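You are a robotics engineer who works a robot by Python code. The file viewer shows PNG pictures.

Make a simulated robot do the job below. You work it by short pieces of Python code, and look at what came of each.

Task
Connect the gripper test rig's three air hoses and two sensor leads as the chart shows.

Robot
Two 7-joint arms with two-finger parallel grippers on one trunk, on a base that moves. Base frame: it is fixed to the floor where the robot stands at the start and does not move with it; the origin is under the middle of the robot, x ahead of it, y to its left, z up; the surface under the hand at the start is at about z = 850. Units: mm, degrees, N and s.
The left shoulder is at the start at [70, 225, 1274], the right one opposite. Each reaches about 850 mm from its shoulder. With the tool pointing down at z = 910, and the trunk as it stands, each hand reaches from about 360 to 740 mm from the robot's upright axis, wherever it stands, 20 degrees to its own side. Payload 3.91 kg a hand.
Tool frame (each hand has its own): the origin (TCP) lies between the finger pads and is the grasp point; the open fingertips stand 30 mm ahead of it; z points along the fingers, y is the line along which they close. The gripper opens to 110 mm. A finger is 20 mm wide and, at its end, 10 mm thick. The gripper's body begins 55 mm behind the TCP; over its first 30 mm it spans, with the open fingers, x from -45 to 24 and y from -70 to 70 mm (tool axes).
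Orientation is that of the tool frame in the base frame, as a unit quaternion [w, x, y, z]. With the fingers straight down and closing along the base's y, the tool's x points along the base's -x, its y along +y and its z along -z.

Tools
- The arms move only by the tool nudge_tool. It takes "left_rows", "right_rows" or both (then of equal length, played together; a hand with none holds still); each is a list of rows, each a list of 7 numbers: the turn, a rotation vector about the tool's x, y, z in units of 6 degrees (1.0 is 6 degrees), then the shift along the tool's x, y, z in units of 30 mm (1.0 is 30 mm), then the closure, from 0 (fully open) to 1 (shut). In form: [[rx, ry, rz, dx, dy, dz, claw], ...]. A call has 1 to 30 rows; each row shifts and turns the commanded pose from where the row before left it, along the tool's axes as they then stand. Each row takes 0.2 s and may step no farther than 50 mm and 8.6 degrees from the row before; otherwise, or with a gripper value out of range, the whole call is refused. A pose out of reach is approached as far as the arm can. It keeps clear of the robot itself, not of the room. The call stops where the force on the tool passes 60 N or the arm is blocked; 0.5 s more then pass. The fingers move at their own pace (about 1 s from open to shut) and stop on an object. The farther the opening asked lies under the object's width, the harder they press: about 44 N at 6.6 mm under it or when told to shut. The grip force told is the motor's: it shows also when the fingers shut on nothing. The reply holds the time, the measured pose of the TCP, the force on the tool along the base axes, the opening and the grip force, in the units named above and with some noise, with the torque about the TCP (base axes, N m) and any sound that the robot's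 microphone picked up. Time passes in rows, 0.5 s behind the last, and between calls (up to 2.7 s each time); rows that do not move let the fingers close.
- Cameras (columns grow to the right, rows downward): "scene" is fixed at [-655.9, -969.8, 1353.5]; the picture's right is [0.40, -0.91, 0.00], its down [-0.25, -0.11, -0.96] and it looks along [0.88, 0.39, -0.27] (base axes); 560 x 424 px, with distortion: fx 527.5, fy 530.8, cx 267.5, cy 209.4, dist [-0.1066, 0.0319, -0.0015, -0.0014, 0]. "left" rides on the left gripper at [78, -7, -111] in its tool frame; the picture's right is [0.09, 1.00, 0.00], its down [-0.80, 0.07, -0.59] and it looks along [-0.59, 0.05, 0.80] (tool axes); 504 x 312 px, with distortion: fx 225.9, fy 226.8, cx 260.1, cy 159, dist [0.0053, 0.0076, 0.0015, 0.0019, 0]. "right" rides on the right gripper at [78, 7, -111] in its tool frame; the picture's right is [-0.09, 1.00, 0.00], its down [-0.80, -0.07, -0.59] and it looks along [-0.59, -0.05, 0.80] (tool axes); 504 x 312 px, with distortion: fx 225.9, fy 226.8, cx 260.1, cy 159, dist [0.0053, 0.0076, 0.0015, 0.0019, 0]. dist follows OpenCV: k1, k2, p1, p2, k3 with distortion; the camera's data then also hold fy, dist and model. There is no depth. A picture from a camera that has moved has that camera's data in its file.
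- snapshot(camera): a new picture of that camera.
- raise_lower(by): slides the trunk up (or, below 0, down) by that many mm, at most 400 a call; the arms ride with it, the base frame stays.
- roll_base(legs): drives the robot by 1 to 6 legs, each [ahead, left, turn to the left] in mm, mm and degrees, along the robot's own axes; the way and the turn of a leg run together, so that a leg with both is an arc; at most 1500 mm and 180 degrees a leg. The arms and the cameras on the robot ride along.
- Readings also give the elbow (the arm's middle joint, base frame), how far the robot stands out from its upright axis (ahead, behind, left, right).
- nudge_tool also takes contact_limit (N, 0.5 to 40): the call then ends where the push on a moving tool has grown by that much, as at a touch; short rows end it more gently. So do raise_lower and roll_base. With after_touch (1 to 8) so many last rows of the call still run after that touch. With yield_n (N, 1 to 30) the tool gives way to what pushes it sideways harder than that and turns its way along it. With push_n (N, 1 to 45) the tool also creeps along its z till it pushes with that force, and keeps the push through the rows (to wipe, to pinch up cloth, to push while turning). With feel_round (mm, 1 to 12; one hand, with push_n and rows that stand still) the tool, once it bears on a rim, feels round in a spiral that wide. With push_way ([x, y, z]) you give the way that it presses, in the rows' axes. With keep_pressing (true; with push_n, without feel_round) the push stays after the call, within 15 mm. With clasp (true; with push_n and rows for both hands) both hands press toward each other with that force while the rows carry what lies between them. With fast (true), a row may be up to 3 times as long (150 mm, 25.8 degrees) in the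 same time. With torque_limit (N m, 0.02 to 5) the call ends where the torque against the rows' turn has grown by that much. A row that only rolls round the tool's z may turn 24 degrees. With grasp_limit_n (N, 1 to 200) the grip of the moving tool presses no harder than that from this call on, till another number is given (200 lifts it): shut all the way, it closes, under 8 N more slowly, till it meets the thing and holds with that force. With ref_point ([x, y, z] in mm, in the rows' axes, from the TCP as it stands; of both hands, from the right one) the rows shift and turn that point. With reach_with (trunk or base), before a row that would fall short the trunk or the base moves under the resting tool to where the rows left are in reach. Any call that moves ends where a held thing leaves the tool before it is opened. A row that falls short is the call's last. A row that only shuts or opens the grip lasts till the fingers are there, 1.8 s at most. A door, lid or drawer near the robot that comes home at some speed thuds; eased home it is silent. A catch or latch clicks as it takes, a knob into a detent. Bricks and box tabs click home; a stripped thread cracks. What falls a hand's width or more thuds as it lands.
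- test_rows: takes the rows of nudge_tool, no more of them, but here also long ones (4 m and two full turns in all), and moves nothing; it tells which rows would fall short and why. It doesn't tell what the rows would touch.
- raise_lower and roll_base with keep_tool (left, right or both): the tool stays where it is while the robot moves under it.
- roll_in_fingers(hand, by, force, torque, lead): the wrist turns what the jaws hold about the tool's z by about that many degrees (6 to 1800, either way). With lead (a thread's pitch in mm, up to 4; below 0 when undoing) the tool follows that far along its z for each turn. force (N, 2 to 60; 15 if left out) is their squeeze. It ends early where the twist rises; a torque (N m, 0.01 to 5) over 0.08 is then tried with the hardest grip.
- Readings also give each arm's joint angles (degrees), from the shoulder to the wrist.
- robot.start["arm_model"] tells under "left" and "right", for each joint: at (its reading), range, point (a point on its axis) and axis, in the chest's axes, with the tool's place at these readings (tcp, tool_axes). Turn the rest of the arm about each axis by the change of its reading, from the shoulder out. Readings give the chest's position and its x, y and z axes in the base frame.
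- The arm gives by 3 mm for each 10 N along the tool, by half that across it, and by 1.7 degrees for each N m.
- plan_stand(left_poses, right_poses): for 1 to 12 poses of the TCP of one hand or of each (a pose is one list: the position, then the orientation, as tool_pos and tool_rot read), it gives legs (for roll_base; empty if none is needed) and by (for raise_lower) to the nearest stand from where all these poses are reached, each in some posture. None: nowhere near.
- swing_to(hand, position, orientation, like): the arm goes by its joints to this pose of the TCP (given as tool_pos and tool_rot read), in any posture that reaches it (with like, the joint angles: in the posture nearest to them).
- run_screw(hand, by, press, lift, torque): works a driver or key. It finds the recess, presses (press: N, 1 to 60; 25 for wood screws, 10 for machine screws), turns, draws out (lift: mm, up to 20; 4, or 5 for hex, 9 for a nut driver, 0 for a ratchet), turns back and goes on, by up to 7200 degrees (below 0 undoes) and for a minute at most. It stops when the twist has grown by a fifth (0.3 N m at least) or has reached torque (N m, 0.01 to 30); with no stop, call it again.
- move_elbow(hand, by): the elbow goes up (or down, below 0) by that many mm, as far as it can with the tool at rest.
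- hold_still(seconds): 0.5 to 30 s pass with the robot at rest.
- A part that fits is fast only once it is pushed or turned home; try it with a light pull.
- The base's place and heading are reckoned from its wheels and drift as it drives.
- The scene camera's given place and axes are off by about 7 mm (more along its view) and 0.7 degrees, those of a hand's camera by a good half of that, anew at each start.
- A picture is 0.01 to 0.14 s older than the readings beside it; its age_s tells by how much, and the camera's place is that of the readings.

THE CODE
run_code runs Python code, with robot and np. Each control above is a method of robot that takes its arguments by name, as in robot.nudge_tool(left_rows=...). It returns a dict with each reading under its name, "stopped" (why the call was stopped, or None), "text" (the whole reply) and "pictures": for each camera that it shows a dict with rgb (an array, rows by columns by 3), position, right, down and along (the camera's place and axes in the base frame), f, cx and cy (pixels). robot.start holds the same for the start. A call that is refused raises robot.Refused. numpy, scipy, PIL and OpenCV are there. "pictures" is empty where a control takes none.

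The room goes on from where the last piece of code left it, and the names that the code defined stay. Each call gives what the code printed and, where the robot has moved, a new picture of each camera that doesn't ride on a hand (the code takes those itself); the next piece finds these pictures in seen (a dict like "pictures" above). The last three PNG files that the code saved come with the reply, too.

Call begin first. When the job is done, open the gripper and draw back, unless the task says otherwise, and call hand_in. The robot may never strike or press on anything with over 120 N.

Request:
begin()

```text
The code runs in /workdir/runs/start0.
time: 0.0
left_tool_pos: [434.9, -87.0, 1266.8]
left_tool_rot: [0.0, 0.0, 1.0, 0.001]
left_force: [0.0, 0.5, 0.1]
left_ft_torque: [0.0, -0.01, -0.04]
left_grip_width: 109.9
left_finger_force: 0.1
left_joint angles: [156.8, -10.1, -128.6, 83.2, -38.4, 70.4, -165.7]
left_elbow: [199.1, 156.3, 1534.8]
right_tool_pos: [266.5, -354.9, 1276.6]
right_tool_rot: [-0.001, 0.0, 1.0, 0.0]
right_force: [-0.1, 0.6, -0.2]
right_ft_torque: [-0.05, 0.01, -0.02]
right_grip_width: 109.9
right_finger_force: 0.0
right_joint angles: [29.8, 145.9, 1.9, 128.8, -83.8, 61.7, 117.4]
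right_elbow: [-36.2, -392.7, 1500.7]
trunk travel left (down, up): [-769.0, 171.0]
robot x, y, heading: [3.1, -1.4, 0.1]
stands out: [480.0, 265.0, 286.0, 471.0]
chest position: [3.0, -2.2, 1274.7]
chest axes: [[1.0, 0.0, -0.0024], [0.0, 1.0, 0.0019], [0.0024, -0.0019, 1.0]]
at 0 s; pictures: scene
```

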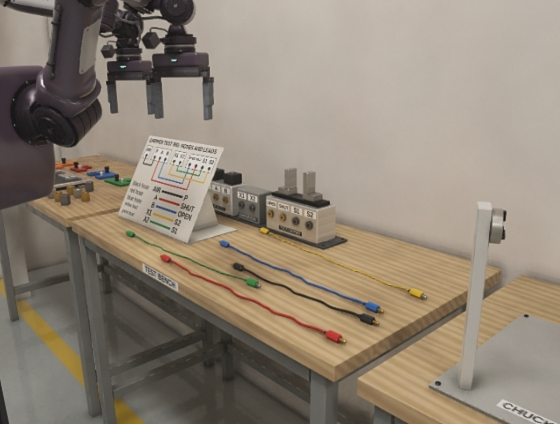

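```python
from PIL import Image
import numpy as np, cv2
print(robot.start.keys())
def save(p,name,s=2):
    im=Image.fromarray(p['rgb']); im=im.resize((im.width*s,im.height*s),Image.LANCZOS); im.save(name)
r=robot.snapshot(camera='left'); print(r.keys()); pl=r['pictures']['left']; print({k:v for k,v in pl.items() if k!='rgb'})
save(pl,'l.png')
r=robot.snapshot(camera='right'); pr=r['pictures']['right']; save(pr,'r.png')
save(robot.start['pictures']['scene'],'s.png',3)
print(robot.start['arm_model'])
```

```text
dict_keys(['stopped', 'text', 'time', 'left_tool_pos', 'left_tool_rot', 'left_force', 'left_ft_torque', 'left_grip_width', 'left_finger_force', 'left_joint angles', 'left_elbow', 'right_tool_pos', 'right_tool_rot', 'right_force', 'right_ft_torque', 'right_grip_width', 'right_finger_force', 'right_joint angles', 'right_elbow', 'trunk travel left (down, up)', 'robot x, y, heading', 'stands out', 'chest position', 'chest axes', 'pictures', 'arm_model'])
dict_keys(['stopped', 'text', 'taken', 'pictures'])
{'position': array([ 357.2,  -95.2, 1378.4]), 'right': array([-8.830e-02,  9.961e-01,  6.000e-04]), 'down': array([0.8019, 0.0707, 0.5932]), 'along': array([ 0.5909,  0.0529, -0.805 ]), 'f': 225.9, 'cx': 260.1, 'cy': 159.0, 'fy': 226.8, 'dist': array([0.0053, 0.0076, 0.0015, 0.0019, 0.    ]), 'model': 'radial', 'age_s': 0.023}
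{'left': {'at': [156.76, -10.09, -128.6, 83.2, -38.41, 70.39, -165.66], 'range': [[-66.0, 170.0], [-23.0, 147.0], [-147.0, 147.0], [2.0, 144.0], [-84.0, 84.0], [-115.0, 115.0], [-172.0, 172.0]], 'point': [[67.0, 157.4, 0.1], [67.0, 227.4, -0.1], [101.8, 211.8, 81.5], [193.3, 160.0, 264.3], [360.0, -65.4, 209.2], [428.5, -83.0, 184.3], [428.7, -83.1, 129.3]], 'axis': [[0.0, -1.0, 0.0019], [-0.9198, 0.0007, 0.3925], [-0.3864, 0.1734, -0.9059], [0.7617, 0.6139, -0.2074], [-0.3221, 0.0811, -0.9432], [0.2476, 0.9689, -0.0013], [-0.0033, 0.0022, 1.0]], 'slides': [False, False, False, False, False, False, False], 'tcp': [429.1, -83.4, -5.7], 'tool_axes': [[-1.0, -0.0001, -0.0033], [-0.0001, 1.0, -0.0022], [0.0033, -0.0022, -1.0]]}, 'right': {'at': [29.79, 145.87, 1.94, 128.83, -83.81, 61.69, 117.39], 'range': [[-66.0, 170.0], [-23.0, 147.0], [-147.0, 147.0], [2.0, 144.0], [-84.0, 84.0], [-115.0, 115.0], [-172.0, 172.0]], 'point': [[67.0, -152.6, 0.6], [67.0, -222.6, 0.8], [29.8, -273.0, 65.4], [-39.8, -389.9, 226.6], [228.5, -291.8, 230.2], [259.1, -350.6, 195.0], [259.3, -350.7, 140.0]], 'axis': [[0.0, -1.0, 0.0019], [-0.8667, -0.0009, -0.4988], [-0.4129, -0.5597, 0.7185], [-0.3091, 0.8282, 0.4676], [0.2154, -0.4179, 0.8826], [0.8876, 0.4607, 0.0015], [0.0034, -0.0034, -1.0]], 'slides': [False, False, False, False, False, False, False], 'tcp': [259.7, -351.2, 5.0], 'tool_axes': [[-1.0, -0.0008, -0.0034], [-0.0008, 1.0, -0.0034], [0.0034, -0.0034, -1.0]]}}
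at 0 s; pictures: l.png, r.png, s.png
```

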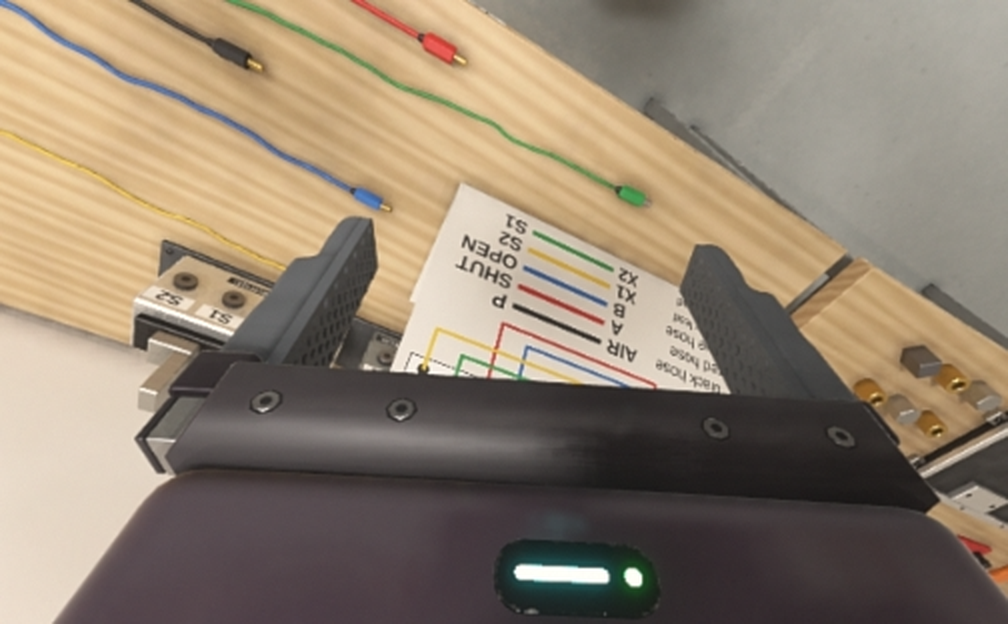

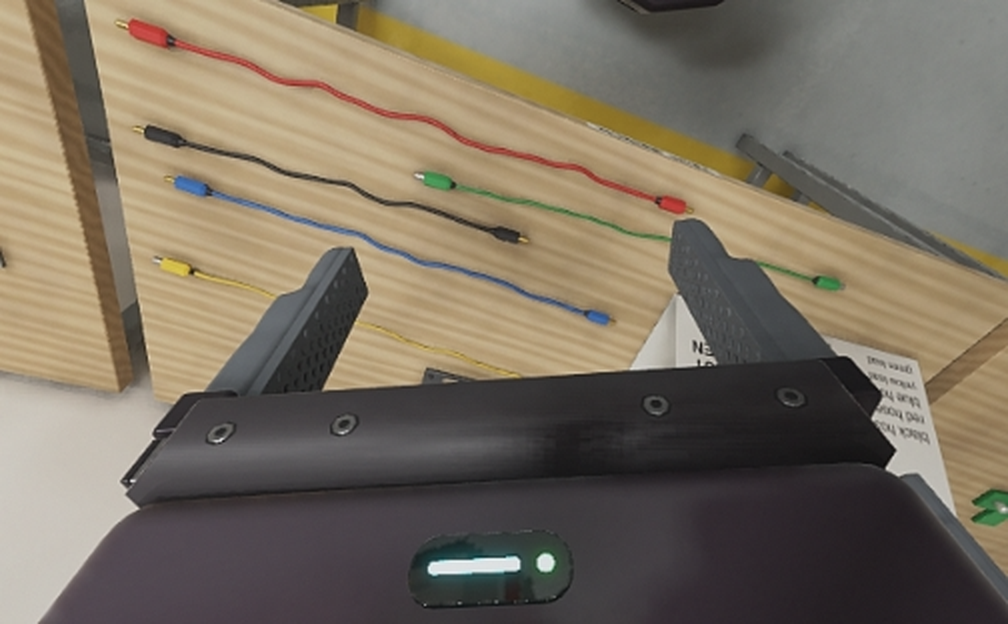

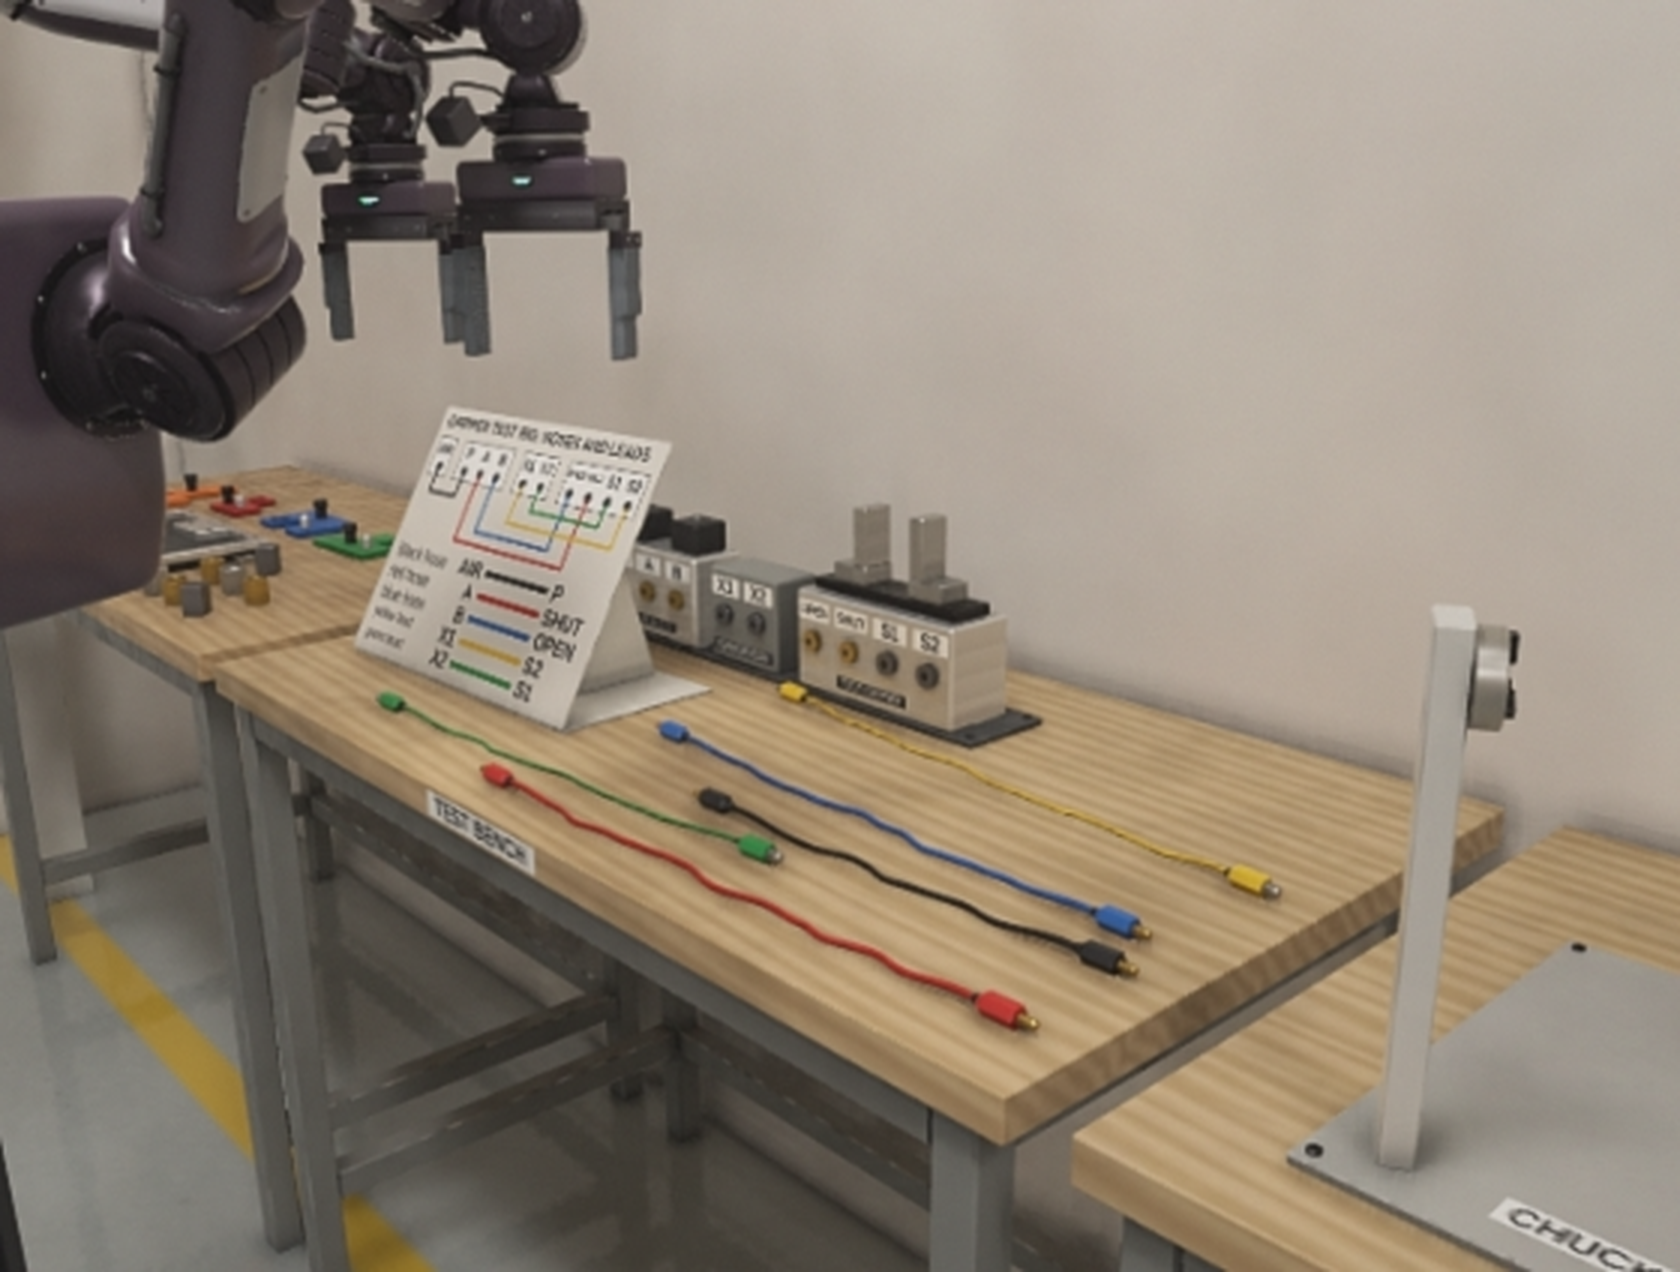

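```python
from scipy.spatial.transform import Rotation as Rot
def K(p): return np.array([[p['f'],0,p['cx']],[0,p.get('fy',p['f']),p['cy']],[0,0,1.]])
def Rc(p): return np.stack([p['right'],p['down'],p['along']],1).astype(float)
def ray(p,u,v):
    x=cv2.undistortPoints(np.array([[[u,v]]],float),K(p),np.array(p['dist'],float))[0,0]
    d=Rc(p)@np.array([x[0],x[1],1.]); return np.array(p['position'],float), d/np.linalg.norm(d)
def onz(p,u,v,z=850):
    o,d=ray(p,u,v); return o+d*(z-o[2])/d[2]
def proj(p,X):
    X=np.atleast_2d(np.array(X,float)); c=(X-p['position'])@np.linalg.inv(Rc(p)).T
    return cv2.projectPoints(c,np.zeros(3),np.zeros(3),K(p),np.array(p['dist'],float))[0][:,0]
def tri(obs):
    A=np.zeros((3,3));b=np.zeros(3);rs=[ray(*o) for o in obs]
    for o,d in rs:
        M=np.eye(3)-np.outer(d,d);A+=M;b+=M@o
    X=np.linalg.solve(A,b); return X,[round(float(np.linalg.norm(np.cross(X-o,d))),1) for o,d in rs]
ps=robot.start['pictures']['scene']
np.set_printoptions(precision=1,suppress=True)
for n,s,r_ in [('redR',(1000,1009),(149,33)),('redL',(497,774),(673,205)),('blkR',(1102,957),(162,136)),('blkL',(714,800),(507,236)),('bluR',(1118,921),(191,185)),('bluL',(673,731),(598,317)),('grnR',(757,848),(437,181)),('grnL',(391,702),(828,284)),('yelR',(1250,880),(176,267))]:
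    print(n,*tri([(ps,s[0]/3-.33,s[1]/3-.33),(pr,r_[0]/2-.25,r_[1]/2-.25)]))
for n,s in [('tblFR',(1003,1100)),('tblFL',(215,662)),('tblBR',(1500,808)),('chartFL',(355,648)),('chartFR',(566,728)),('chartBR',(711,690)),('baseFR',(970,745)),('baseBR',(1042,720)),('yelL',(792,698))]:
    print(n,onz(ps,s[0]/3,s[1]/3))
```

```text
redR [ 197.7 -722.9  856.8] [4.0, 4.0]
redL [ 427.7 -185.   850.6] [7.2, 7.2]
blkR [ 291.2 -765.5  856.5] [3.9, 3.9]
blkL [ 450.4 -392.6  850.8] [4.6, 4.6]
bluR [ 347.7 -763.   856.5] [4.2, 4.2]
bluL [ 594.9 -273.5  848.1] [6.1, 6.1]
grnR [ 370.9 -469.9  852. ] [5.5, 5.5]
grnL [565.7  41.9 846.1] [8.6, 8.6]
yelR [ 452.6 -839.5  857.2] [3.2, 3.2]
tblFR [ 113.9 -755.1  850. ]
tblFL [585.9 287.4 850. ]
tblBR [  701.7 -1017.2   850. ]
chartFL [693.6 179.9 850. ]
chartFR [ 561.4 -182.7  850. ]
chartBR [ 722.8 -256.4  850. ]
baseFR [ 673.2 -551.8  850. ]
baseBR [ 768.8 -594.3  850. ]
yelL [ 732.8 -343.3  850. ]
at 0 s; pictures: none, as the robot has not moved
```

```python
S={}
def upd(r):
    for k,v in r.items():
        if k not in('pictures','text'): S[k]=v
    return r
upd(robot.start)
def q2R(q): return Rot.from_quat([q[1],q[2],q[3],q[0]]).as_matrix()
def R2q(R):
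    q=Rot.from_matrix(R).as_quat(); return [float(q[3]),float(q[0]),float(q[1]),float(q[2])]
def pose(h): return np.array(S[h+'_tool_pos'],float), q2R(S[h+'_tool_rot'])
r=upd(robot.roll_base(legs=[[0,0,-24.4]])); print(r['text'])
pl=robot.snapshot(camera='left')['pictures']['left']; pr=robot.snapshot(camera='right')['pictures']['right']
save(pl,'l.png'); save(pr,'r.png')
```

```text
time: 1.8
left_tool_pos: [359.0, -261.1, 1264.8]
left_tool_rot: [-0.002, 0.213, 0.977, 0.001]
left_force: [-1.1, -0.2, 0.4]
left_ft_torque: [0.02, -0.01, -0.02]
left_grip_width: 109.9
left_finger_force: 0.0
left_joint angles: [156.8, -10.1, -128.7, 83.2, -38.4, 70.5, -165.7]
left_elbow: [245.9, 59.2, 1538.5]
right_tool_pos: [94.2, -432.9, 1276.9]
right_tool_rot: [-0.001, 0.213, 0.977, 0.001]
right_force: [0.6, 0.1, -1.0]
right_ft_torque: [0.03, 0.02, 0.0]
right_grip_width: 109.9
right_finger_force: 0.1
right_joint angles: [29.7, 145.9, 2.0, 128.8, -83.8, 61.8, 117.3]
right_elbow: [-198.2, -342.5, 1502.0]
trunk travel left (down, up): [-769.0, 171.0]
robot x, y, heading: [3.5, 1.8, -24.5]
stands out: [481.0, 265.0, 287.0, 470.0]
chest position: [1.8, -1.7, 1274.3]
chest axes: [[0.909, -0.4169, -0.0028], [0.4169, 0.909, 0.0013], [0.002, -0.0023, 1.0]]
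at 2 s; pictures: scene, l.png, r.png
```

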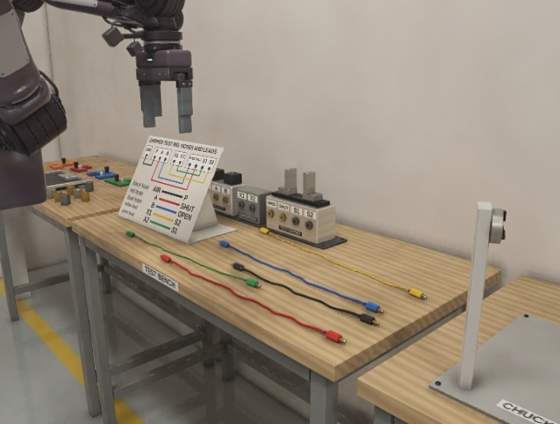

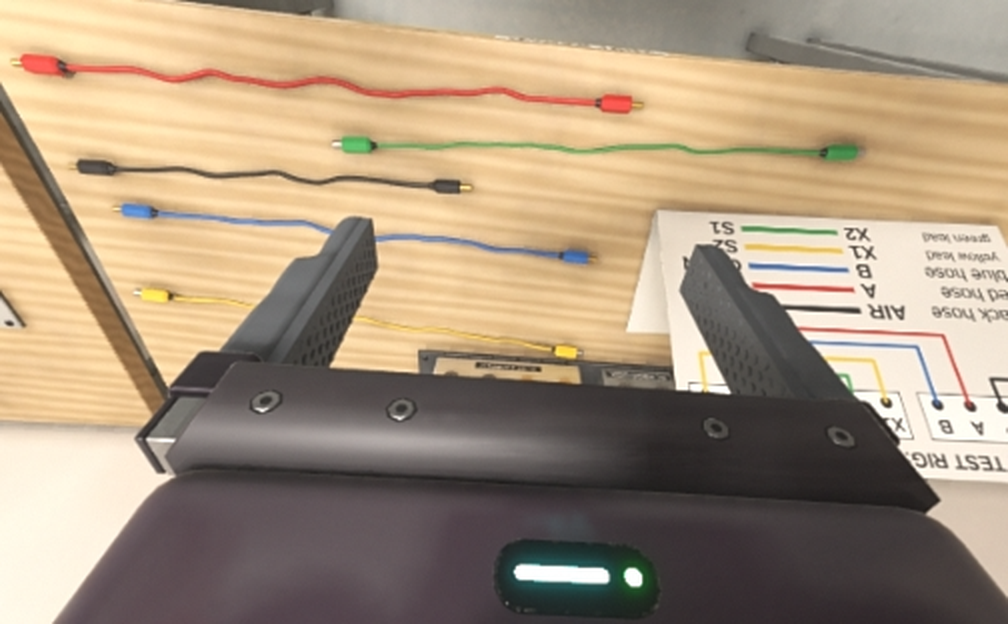

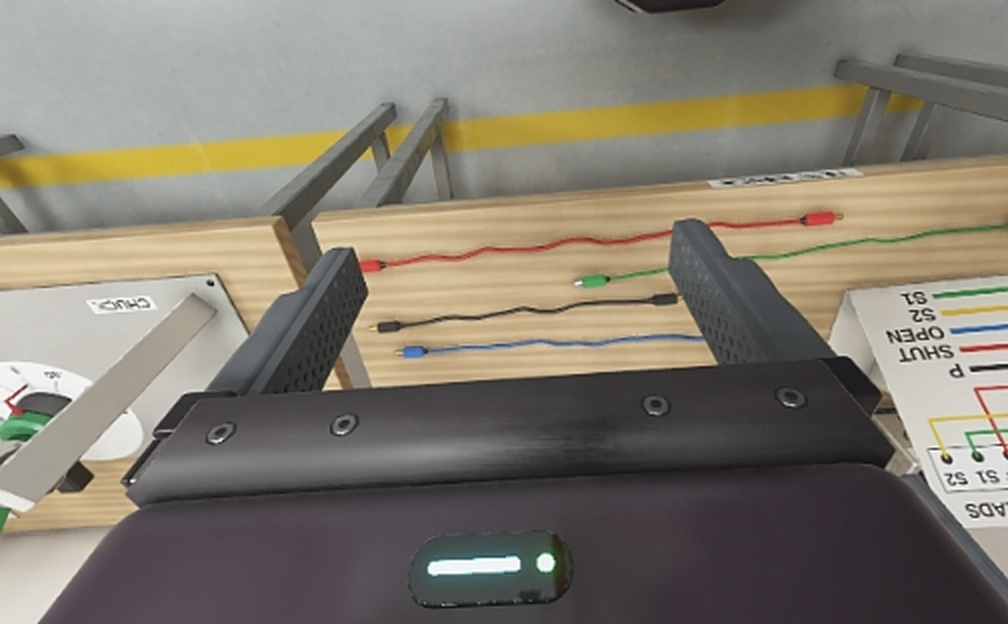

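```python
TH=np.radians(-24.5)
RB=Rot.from_euler('z',TH).as_matrix()
def W(b): return RB@np.array(b,float)
def B(w): return RB.T@np.array(w,float)
R0=np.diag([-1.,1,-1])
def ori(yaw=0,tilt=0,roll=0):
    # bench frame; tilt>0 fingers point toward +u (before yaw); yaw about vertical
    return RB@Rot.from_euler('z',yaw,degrees=True).as_matrix()@Rot.from_euler('x',roll,degrees=True).as_matrix()@Rot.from_euler('y',-tilt,degrees=True).as_matrix()@R0
G={'left':0.,'right':0.}
def mkrows(p0,R0_,p1,R1,g,step=40,astep=7,n=None):
    rv=Rot.from_matrix(R0_.T@R1).as_rotvec(degrees=True)
    if n is None: n=max(1,int(np.ceil(max(np.linalg.norm(p1-p0)/step,np.linalg.norm(rv)/astep))))
    rows=[];R=R0_.copy();d=(p1-p0)/n;dR=Rot.from_rotvec(rv/n,degrees=True).as_matrix()
    for i in range(n):
        rows.append([float(x) for x in list(rv/n/6)+list(R.T@d/30)+[g]]);R=R@dR
    return rows
def st(h):
    p,R=pose(h); z=RB.T@R[:,2]; y=RB.T@R[:,1]
    print(h,'B',B(p),'z',np.round(z,3).tolist(),'y',np.round(y,3).tolist(),'F',B(S[h+'_force']),'w',S[h+'_grip_width'],'gf',S[h+'_finger_force'],'J',S[h+'_joint angles'],'elb',B(S[h+'_elbow']),'stop',S['stopped'])
def go(h,b=None,R=None,g=None,step=40,astep=7,quiet=False,**kw):
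    p0,Ra=pose(h)
    p1=p0 if b is None else W(b); R=Ra if R is None else R
    if g is not None: G[h]=g
    rows=mkrows(p0,Ra,p1,R,G[h],step,astep)
    for i in range(0,len(rows),30):
        r=upd(robot.nudge_tool(**{h+'_rows':rows[i:i+30]},**kw))
        if r['stopped']: print('STOP',r['text']);break
    if not quiet: st(h)
    return r
def test(h,b,R):
    p0,Ra=pose(h); rows=mkrows(p0,Ra,W(b),R,G[h])
    if len(rows)>30: rows=mkrows(p0,Ra,W(b),R,G[h],n=30)
    print(robot.test_rows(**{h+'_rows':rows})['text'])
def snap(c,name=None,s=2,flip=False):
    p=robot.snapshot(camera=c)['pictures'][c]
    if name: save(p,name,s)
    return p
st('left');st('right')
test('left',[560,-60,1230],ori(0,35))
test('left',[620,-60,1150],ori(0,35))
test('right',[560,-200,1150],ori(0,35))
```

```text
left B [ 435.   -88.7 1264.8] z [-0.004, 0.001, -1.0] y [0.002, 1.0, 0.001] F [-0.9 -0.6  0.4] w 109.9 gf 0.0 J [156.8, -10.1, -128.7, 83.2, -38.4, 70.5, -165.7] elb [ 199.2  155.8 1538.5] stop None
right B [ 265.2 -354.9 1276.9] z [-0.002, 0.002, -1.0] y [0.002, 1.0, 0.002] F [ 0.5  0.3 -1. ] w 109.9 gf 0.1 J [29.7, 145.9, 2.0, 128.8, -83.8, 61.8, 117.3] elb [ -38.3 -393.9 1502. ] stop None
every row is in reach
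every row is in reach
every row is in reach
at 2 s; pictures: scene
```

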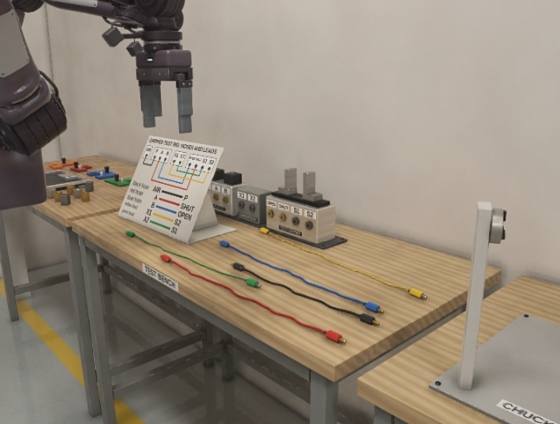

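```python
go('left',[600,-70,1230],ori(0,35))
def saveR(p,name,s=3,box=None):
    a=p['rgb']
    if box is not None: a=a[box[1]:box[3],box[0]:box[2]]
    im=Image.fromarray(a); im=im.resize((im.width*s,im.height*s),Image.BICUBIC); im.save(name)
p1=snap('left'); saveR(p1,'l.png')
```

```text
left B [ 593.4  -69.4 1233. ] z [0.558, 0.001, -0.83] y [0.002, 1.0, 0.002] F [ 0.3 -0.3  0.6] w 109.9 gf 0.2 J [148.6, -13.9, -137.0, 80.4, -40.0, 31.4, -171.5] elb [ 233.7  137.5 1514.9] stop None
at 4 s; pictures: scene, l.png
```

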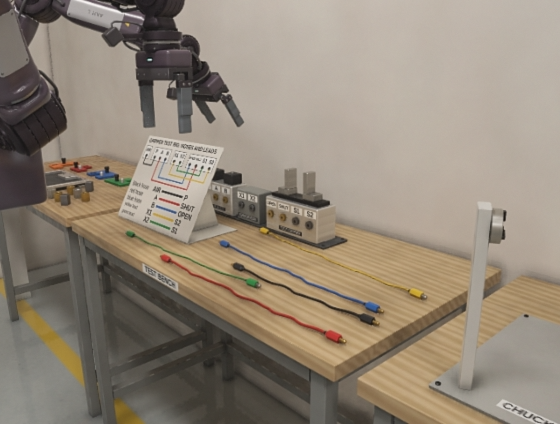

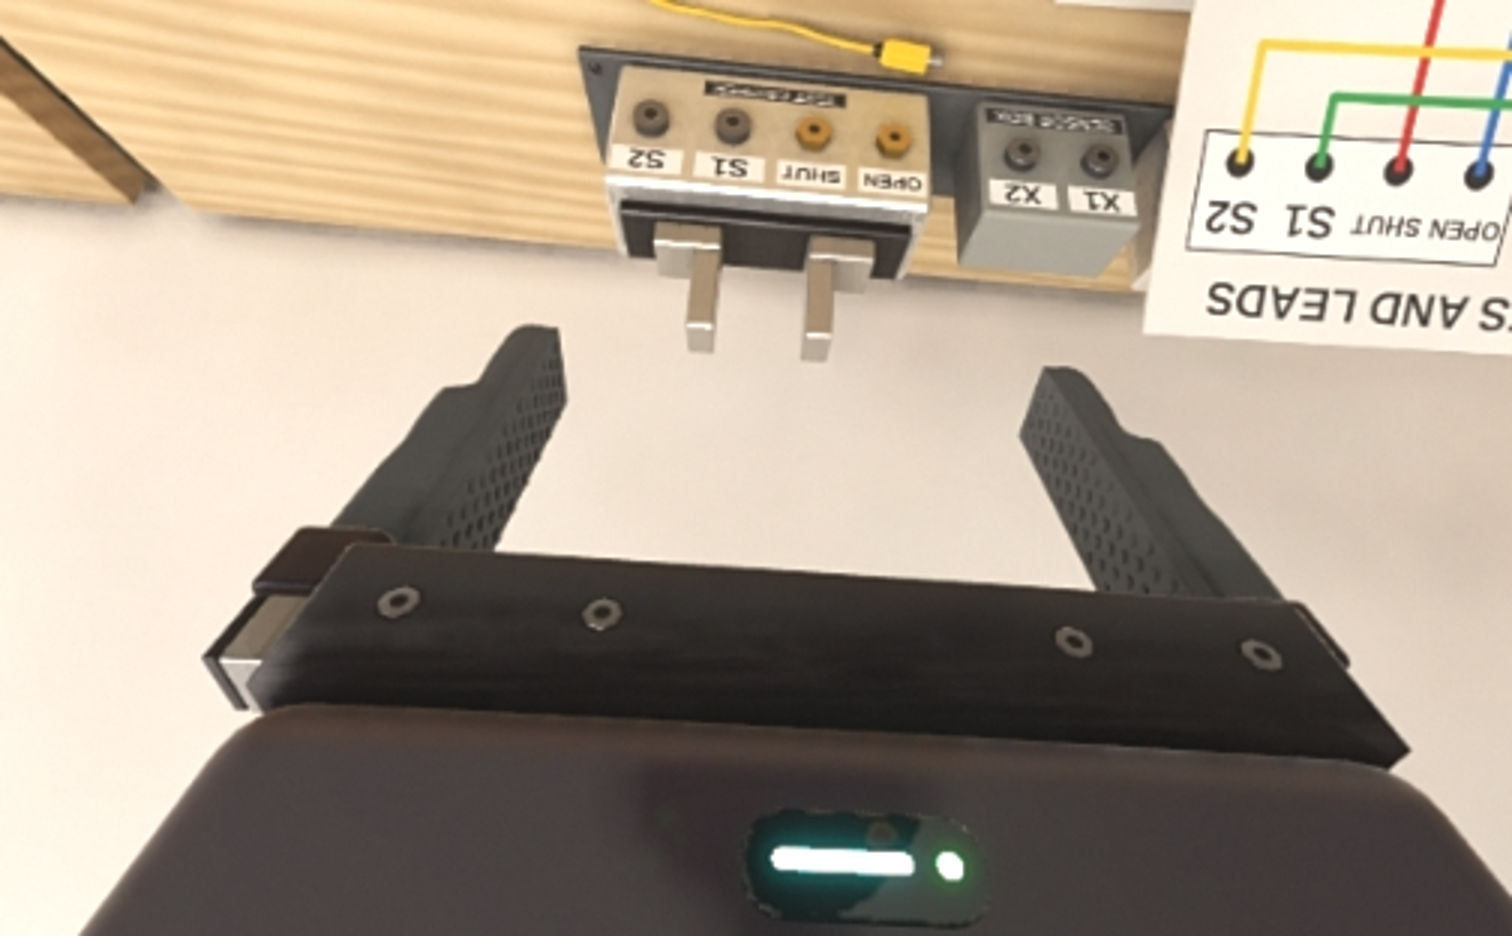

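```python
def px(a,s=3): return ((a[0]+.5)/s-.5,(a[1]+.5)/s-.5)
def triB(obs):
    X,e=tri(obs); return B(X),e
for n,s,l in [('chartTR',(671,440),(1145,332)),('S2',(927,676),(651,116)),('S1',(887,663),(733,125)),('SHUT',(849,651),(814,131)),('OPEN',(812,640),(894,139)),('X2',(756,625),(1023,153)),('X1',(724,614),(1100,160)),('yelL',(792,692),(905,57)),('baseFR',(970,742),(580,47)),('chartBR',(711,690),(1056,2)),('jaw',(927,516),(701,340))]:
    print(n,*triB([(ps,*px(s)),(p1,*px(l))]))
for n,l in [('chartFR',(656,210)),('chartBR',(627,329)),('chartFL',(1000,226)),('redR',(41,64)),('redL',(616,103)),('grnR',(356,144)),('grnL',(842,152)),('blkR',(92,166)),('blkL',(446,186)),('bluR',(137,210)),('bluL',(575,256)),('yelR',(155,295)),('yelL',(566,351))]:
    print(n,B(onz(pl,*px(l,2),850 if 'chart' in n else 858)))
upd(robot.hold_still(seconds=0.5)); st('left')
```

```text
chartTR [ 744.1  109.7 1100.8] [7.0, 7.0]
S2 [ 836.5 -160.6  898. ] [8.7, 8.7]
S1 [ 838.3 -104.   897.6] [9.0, 9.0]
SHUT [839.  -47.6 896.7] [10.0, 10.0]
OPEN [840.1   9.4 895.8] [10.1, 10.1]
X2 [845.  104.9 891.8] [9.7, 9.7]
X1 [844.8 160.7 892.8] [10.4, 10.4]
yelL [815.2  11.9 846.1] [9.2, 9.2]
baseFR [ 834.6 -217.1  846.3] [10.9, 10.9]
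chartBR [776.5 100.3 835.9] [10.7, 10.7]
jaw [ 885.3 -113.9 1039. ] [5.4, 5.4]
chartFR [565.6  91.7 850. ]
chartBR [750.2  97.5 850. ]
chartFL [552.1 519.8 850. ]
redR [ 465.  -564.1  858. ]
redL [449.2  15.5 858. ]
grnR [ 514.4 -263.7  858. ]
grnL [478.6 277.1 858. ]
blkR [ 565.  -563.8  858. ]
blkL [ 553.7 -164.6  858. ]
bluR [ 615. -536.  858.]
bluL [632.7   0.9 858. ]
yelR [ 739.7 -562.6  858. ]
yelL [793.   12.5 858. ]
left B [ 593.3  -69.4 1233.1] z [0.558, 0.001, -0.83] y [0.002, 1.0, 0.002] F [-0.2  0.1 -0.4] w 109.9 gf 0.0 J [148.7, -13.8, -137.0, 80.4, -40.0, 31.4, -171.5] elb [ 233.7  137.5 1514.9] stop None
at 5 s; pictures: scene
```

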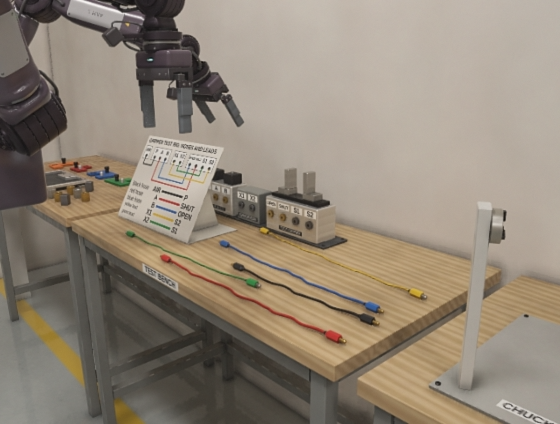

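```python
test('left',[640,250,1300],ori(0,20))
go('left',[640,250,1300],ori(0,20))
p2=snap('left'); saveR(p2,'l.png')
test('left',[800,280,1280],ori(0,20))
test('right',[700,-200,1100],ori(70,25))
```

```text
left hand would fall short: row 3, 4, 5, 6, 7, 8, 9 (row 3: joint 3, 7 at its end (1 is at the shoulder); short by 35.0 mm and 2.0 degrees; another posture of the arm reaches the last pose; with reach_with the robot looks for a place from which the rows are in reach)
left B [ 603.5    3.  1248.6] z [0.514, -0.003, -0.858] y [-0.0, 1.0, -0.003] F [ 0.1 -0.2 -0.5] w 109.9 gf 0.0 J [154.0, -7.7, -146.2, 86.6, -29.8, 35.5, -172.5] elb [ 218.   172.1 1531.7] stop None
left hand would fall short: row 1, 2, 3, 4, 5, 6, 7, 8, 9 (row 1: joint 3, 7 at its end (1 is at the shoulder); short by 36.0 mm and 1.0 degrees; no clear posture reaches the last pose from here; it does with the base 100.0 mm ahead and 0.0 to the left; it does with the tool turned by [-12.0, -27.0, 0.0] degrees about the base axes; with reach_with the robot looks for a place from which the rows are in reach)
right hand would fall short: row 12, 13 (row 12: joint 1, 2 at its end (1 is at the shoulder); short by 24.0 mm and 3.0 degrees; another posture of the arm reaches the last pose; with reach_with the robot looks for a place from which the rows are in reach)
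at 7 s; pictures: scene, l.png
```

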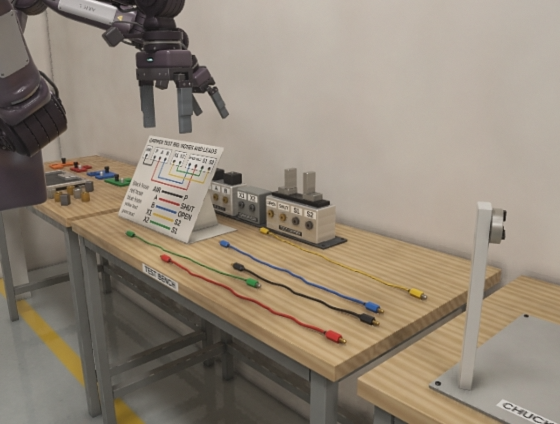

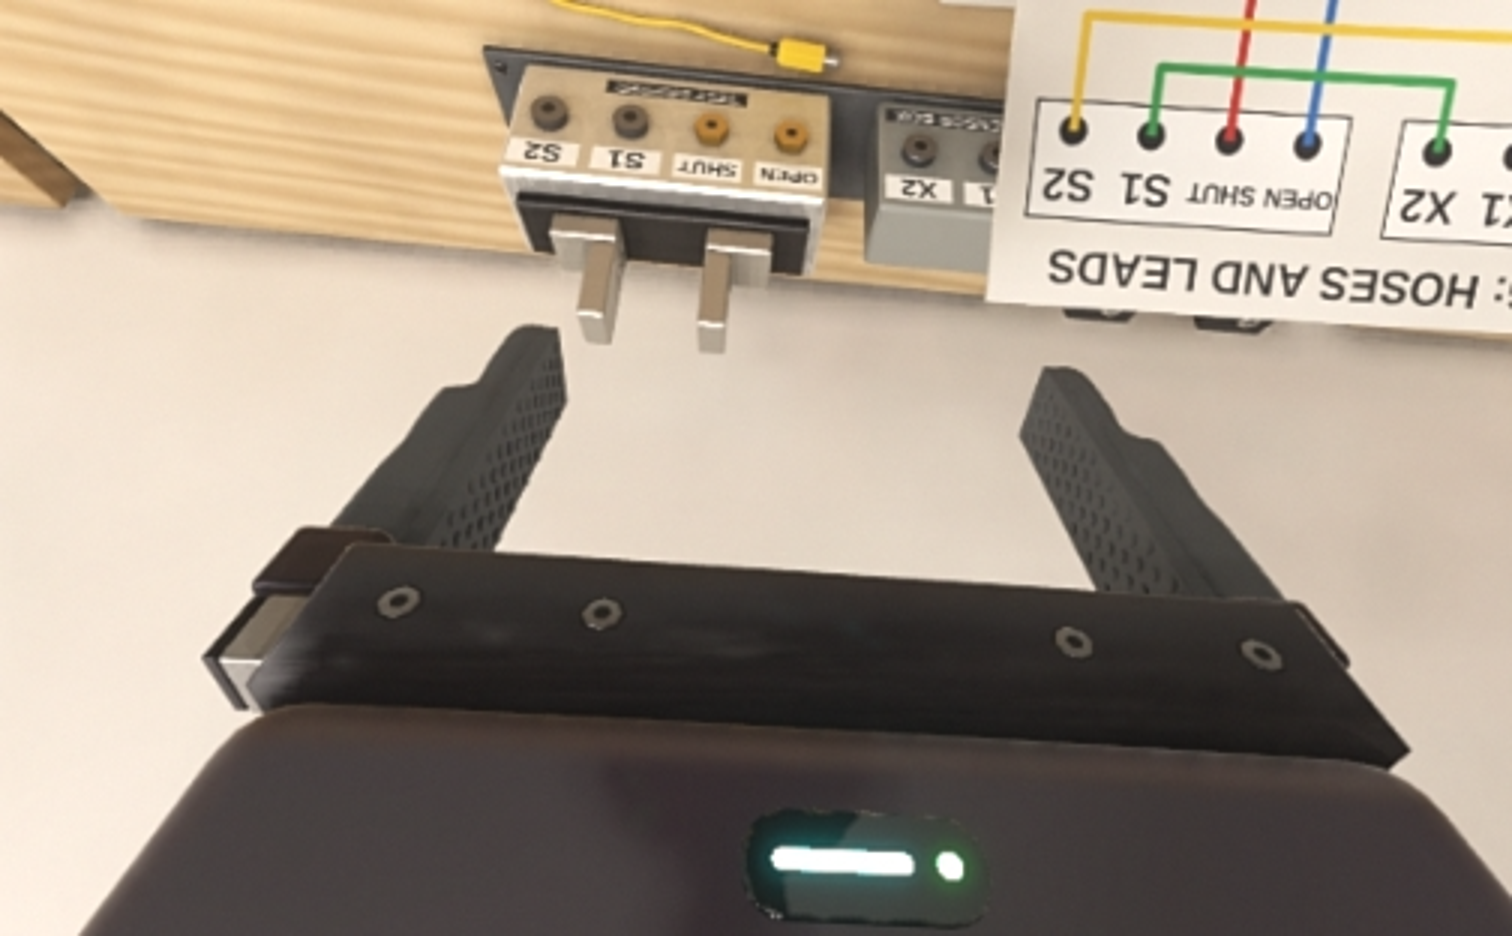

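```python
from scipy.optimize import least_squares
AM=robot.start['arm_model']
def fk_chest(h,q,full=False):
    m=AM[h]; R=np.eye(3); t=np.zeros(3); pts=[]
    for i in range(7):
        a=np.array(m['axis'][i]); a=a/np.linalg.norm(a); p=np.array(m['point'][i])
        pts.append(R@p+t)
        Ri=Rot.from_rotvec(a*np.radians(q[i]-m['at'][i])).as_matrix()
        t=t+R@(p-Ri@p); R=R@Ri
    P=R@np.array(m['tcp'])+t; Rt=R@np.array(m['tool_axes']).T
    return (P,Rt,np.array(pts)) if full else (P,Rt)
def chest():
    return np.array(S['chest position'],float), np.array(S['chest axes'],float).T
def fk(h,q,ch=None):
    c,Rh=ch or chest(); P,R,pts=fk_chest(h,q,True); return c+Rh@P,Rh@R,pts@Rh.T+c
for h in('left','right'):
    P,R,pts=fk(h,S[h+'_joint angles']); print(P,pose(h)[0],np.round(R-pose(h)[1],3).max(),pts[3],S[h+'_elbow'])
def mkch(u,v,z,yaw=0): return (W([u,v,z]),RB@Rot.from_euler('z',yaw,degrees=True).as_matrix())
def ik(h,b,R,q0,ch=None,wm=3.):
    rg=np.array(AM[h]['range']); mid=rg.mean(1); hw=(rg[:,1]-rg[:,0])/2; Pw=W(b)
    def f(q):
        P,Rr,_=fk(h,q,ch)
        return np.r_[P-Pw,Rot.from_matrix(R.T@Rr).as_rotvec(degrees=True)*4,wm*((q-mid)/hw)**3]
    s=least_squares(f,np.clip(q0,rg[:,0]+1,rg[:,1]-1),bounds=(rg[:,0],rg[:,1]),max_nfev=60)
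    return s.x,np.linalg.norm(s.fun[:6]),np.min(np.minimum(s.x-rg[:,0],rg[:,1]-s.x))
def iks(h,b,R,ch=None,n=14,show=True):
    rg=np.array(AM[h]['range']); out=[]; rs=np.random.RandomState(0)
    for i in range(n):
        q,e,m=ik(h,b,R,rs.uniform(rg[:,0],rg[:,1]),ch)
        if e<2 and not any(np.abs(q-o[0]).max()<12 for o in out): out.append((q,e,m))
    out.sort(key=lambda o:-o[2])
    if show:
        for q,e,m in out: print('  ',h,q,'margin',round(m),'elbow',B(fk(h,q,ch)[2][3]))
    return out
import time;t=time.time()
iks('left',[640,250,1300],ori(0,20));print()
ch=mkch(100,0,1274)
iks('left',[800,200,900],ori(0,30),ch);print()
iks('right',[800,-150,900],ori(0,30),ch);print(time.time()-t)
```

```text
[ 548.  -244.6 1249.6] [ 550.4 -247.5 1248.6] 0.002 [ 267.8   67.9 1531.7] [269.7, 66.2, 1531.7]
[  90.8 -431.6 1277.5] [  92.3 -434.5 1275.1] 0.002 [-196.7 -341.8 1499.1] [-196.5, -342.6, 1499.2]
   left [ 138.9   21.3 -133.7   61.5  -74.8   38.5  125.1] margin 9 elbow [ 268.9  319.2 1478.6]
   left [ 140.3  -15.1  135.8   63.5   69.8   42.2 -133.9] margin 8 elbow [ 269.2  159.1 1489.6]

   left [ 42.8  17.2 -26.3  59.9 -41.4 -57.4  60.1] margin 40 elbow [ 376.9  307.5 1074.3]
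   left [ 51.7  23.4 -44.5  57.5 -49.2 -46.3  79.6] margin 35 elbow [ 396.5  333.5 1111.4]
   left [ 37.   10.7 -14.9  62.8 -28.6 -64.3  39.9] margin 34 elbow [ 360.7  277.6 1049.7]
   left [  97.3  -23.   142.    63.1   26.7    3.2 -142.8] margin 0 elbow [ 447.6  121.6 1294.6]

   right [ 51.   17.9 -43.3  56.7 -46.5 -51.   78.3] margin 37 elbow [ 401.7 -302.  1104.6]
   right [ 45.1  14.3 -32.2  58.6 -40.2 -57.9  64.9] margin 37 elbow [ 387.2 -286.7 1080.4]
   right [ 37.    6.2 -18.   62.5 -20.5 -66.1  36.2] margin 29 elbow [ 362.6 -249.3 1048.1]
   right [ 33.8  -7.4  -5.9  62.9  17.6 -66.7  -9.7] margin 16 elbow [ 349.5 -182.3 1039.3]
6.388497591018677
at 7 s; pictures: none, as the robot has not moved
```

```python
upd(robot.raise_lower(by=165)); st('left'); st('right'); print(S['chest position'])
for h,b,R in [('left',[560,260,1300],ori(0,50)),('right',[560,-260,1300],ori(0,50)),('left',[500,260,1220],ori(0,30))]:
    iks(h,b,R);print()
```

```text
left B [ 604.8    2.8 1412.4] z [0.514, -0.003, -0.858] y [-0.0, 1.0, -0.003] F [0.1 0.3 0. ] w 109.9 gf 0.1 J [154.3, -7.8, -146.4, 86.6, -29.4, 35.8, -172.3] elb [ 214.3  173.1 1695.6] stop None
right B [ 266.1 -356.3 1439.6] z [-0.002, 0.002, -1.0] y [0.002, 1.0, 0.002] F [ 0.2  0.2 -0.4] w 109.9 gf 0.0 J [29.7, 146.2, 2.1, 128.5, -84.1, 62.1, 116.8] elb [ -38.  -393.2 1663.1] stop None
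[2.1, -4.1, 1436.0]
   left [ 92.4  69.9 -82.7 121.2 -63.1 -32.1 132.5] margin 21 elbow [ 193.1  499.1 1443.6]
   left [ 19.5   5.3  -4.6 123.2  42.  -93.1 -35.2] margin 21 elbow [ 189.4  250.2 1161. ]

   right [ 19.6   5.2  -5.2 123.   41.9 -93.  -34.9] margin 21 elbow [ 188.8 -251.6 1161.2]
   right [ 92.6  69.3 -83.  121.  -63.1 -32.1 132.6] margin 21 elbow [ 193.6 -499.6 1444.2]

   left [ 103.5   67.4 -101.5  121.7  -70.   -19.2  141.6] margin 14 elbow [ 202.1  493.7 1463.2]
   left [  10.3   10.3   -3.8  125.2   30.  -106.7  -21.7] margin 8 elbow [ 143.3  276.4 1149. ]
at 9 s; pictures: scene
```

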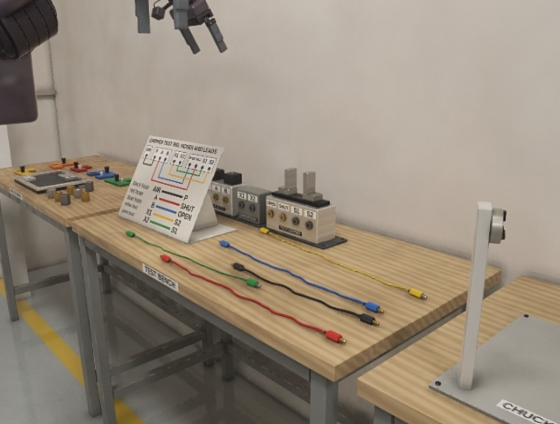

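```python
def swing(h,b,R,like):
    try:
        r=upd(robot.swing_to(hand=h,position=[float(x) for x in W(b)],orientation=R2q(R),like=[float(x) for x in like])); st(h); return r
    except robot.Refused as e: print('refused',e)
swing('left',[560,260,1320],ori(0,50),[30,20,-20,120,0,-90,10])
swing('right',[560,-260,1320],ori(0,50),[30,20,-20,120,0,-90,10])
```

```text
left B [ 560.4  260.5 1320.3] z [0.766, -0.0, -0.643] y [0.003, 1.0, 0.003] F [-0.2 -0.2  1.1] w 109.9 gf 0.1 J [89.2, 69.2, -75.2, 121.4, -68.3, -31.3, 133.6] elb [ 196.1  499.7 1443.1] stop None
right B [ 558.4 -258.7 1318.6] z [0.764, 0.0, -0.645] y [0.001, 1.0, 0.001] F [-0.5  0.2 -0.2] w 109.9 gf 0.0 J [88.4, 68.7, -73.8, 121.4, -69.2, -31.2, 134.2] elb [ 195.3 -498.3 1439.7] stop None
at 20 s; pictures: scene
```

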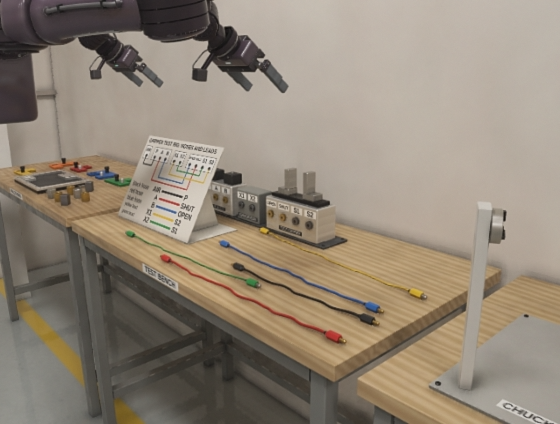

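```python
r=upd(robot.roll_base(legs=[[100,0,0]])); print(S['robot x, y, heading'],S['stands out'],S['stopped'])
test('left',[810,300,1260],ori(0,10))
test('right',[720,-150,1120],ori(70,30))
```

```text
[87.6, -39.7, -24.7] [591.0, 265.0, 571.0, 569.0] None
every row is in reach
every row is in reach
at 22 s; pictures: scene
```

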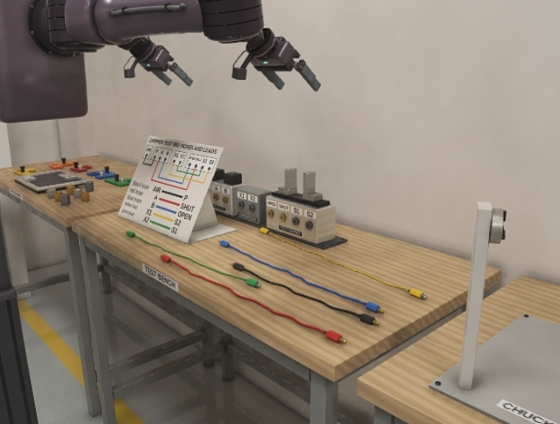

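```python
go('left',[820,300,1260],ori(0,8))
p3=snap('left'); saveR(p3,'l.png')
go('right',[720,-150,1120],ori(70,30))
p4=snap('right'); saveR(p4,'r.png')
```

```text
left B [ 816.8  297.2 1264. ] z [0.161, 0.0, -0.987] y [-0.001, 1.0, 0.0] F [0.3 0.8 0.2] w 109.9 gf 0.0 J [103.6, 7.3, -145.5, 19.6, -70.0, 52.4, 110.3] elb [ 464.4  248.9 1492. ] stop None
right B [ 719.8 -152.1 1119. ] z [0.172, 0.465, -0.869] y [-0.939, 0.344, -0.002] F [-0.3 -0.   0.2] w 109.9 gf 0.1 J [81.0, 39.0, -90.9, 72.2, -57.4, 13.0, 54.5] elb [ 411.1 -399.9 1399.9] stop None
at 27 s; pictures: scene, l.png, r.png
```

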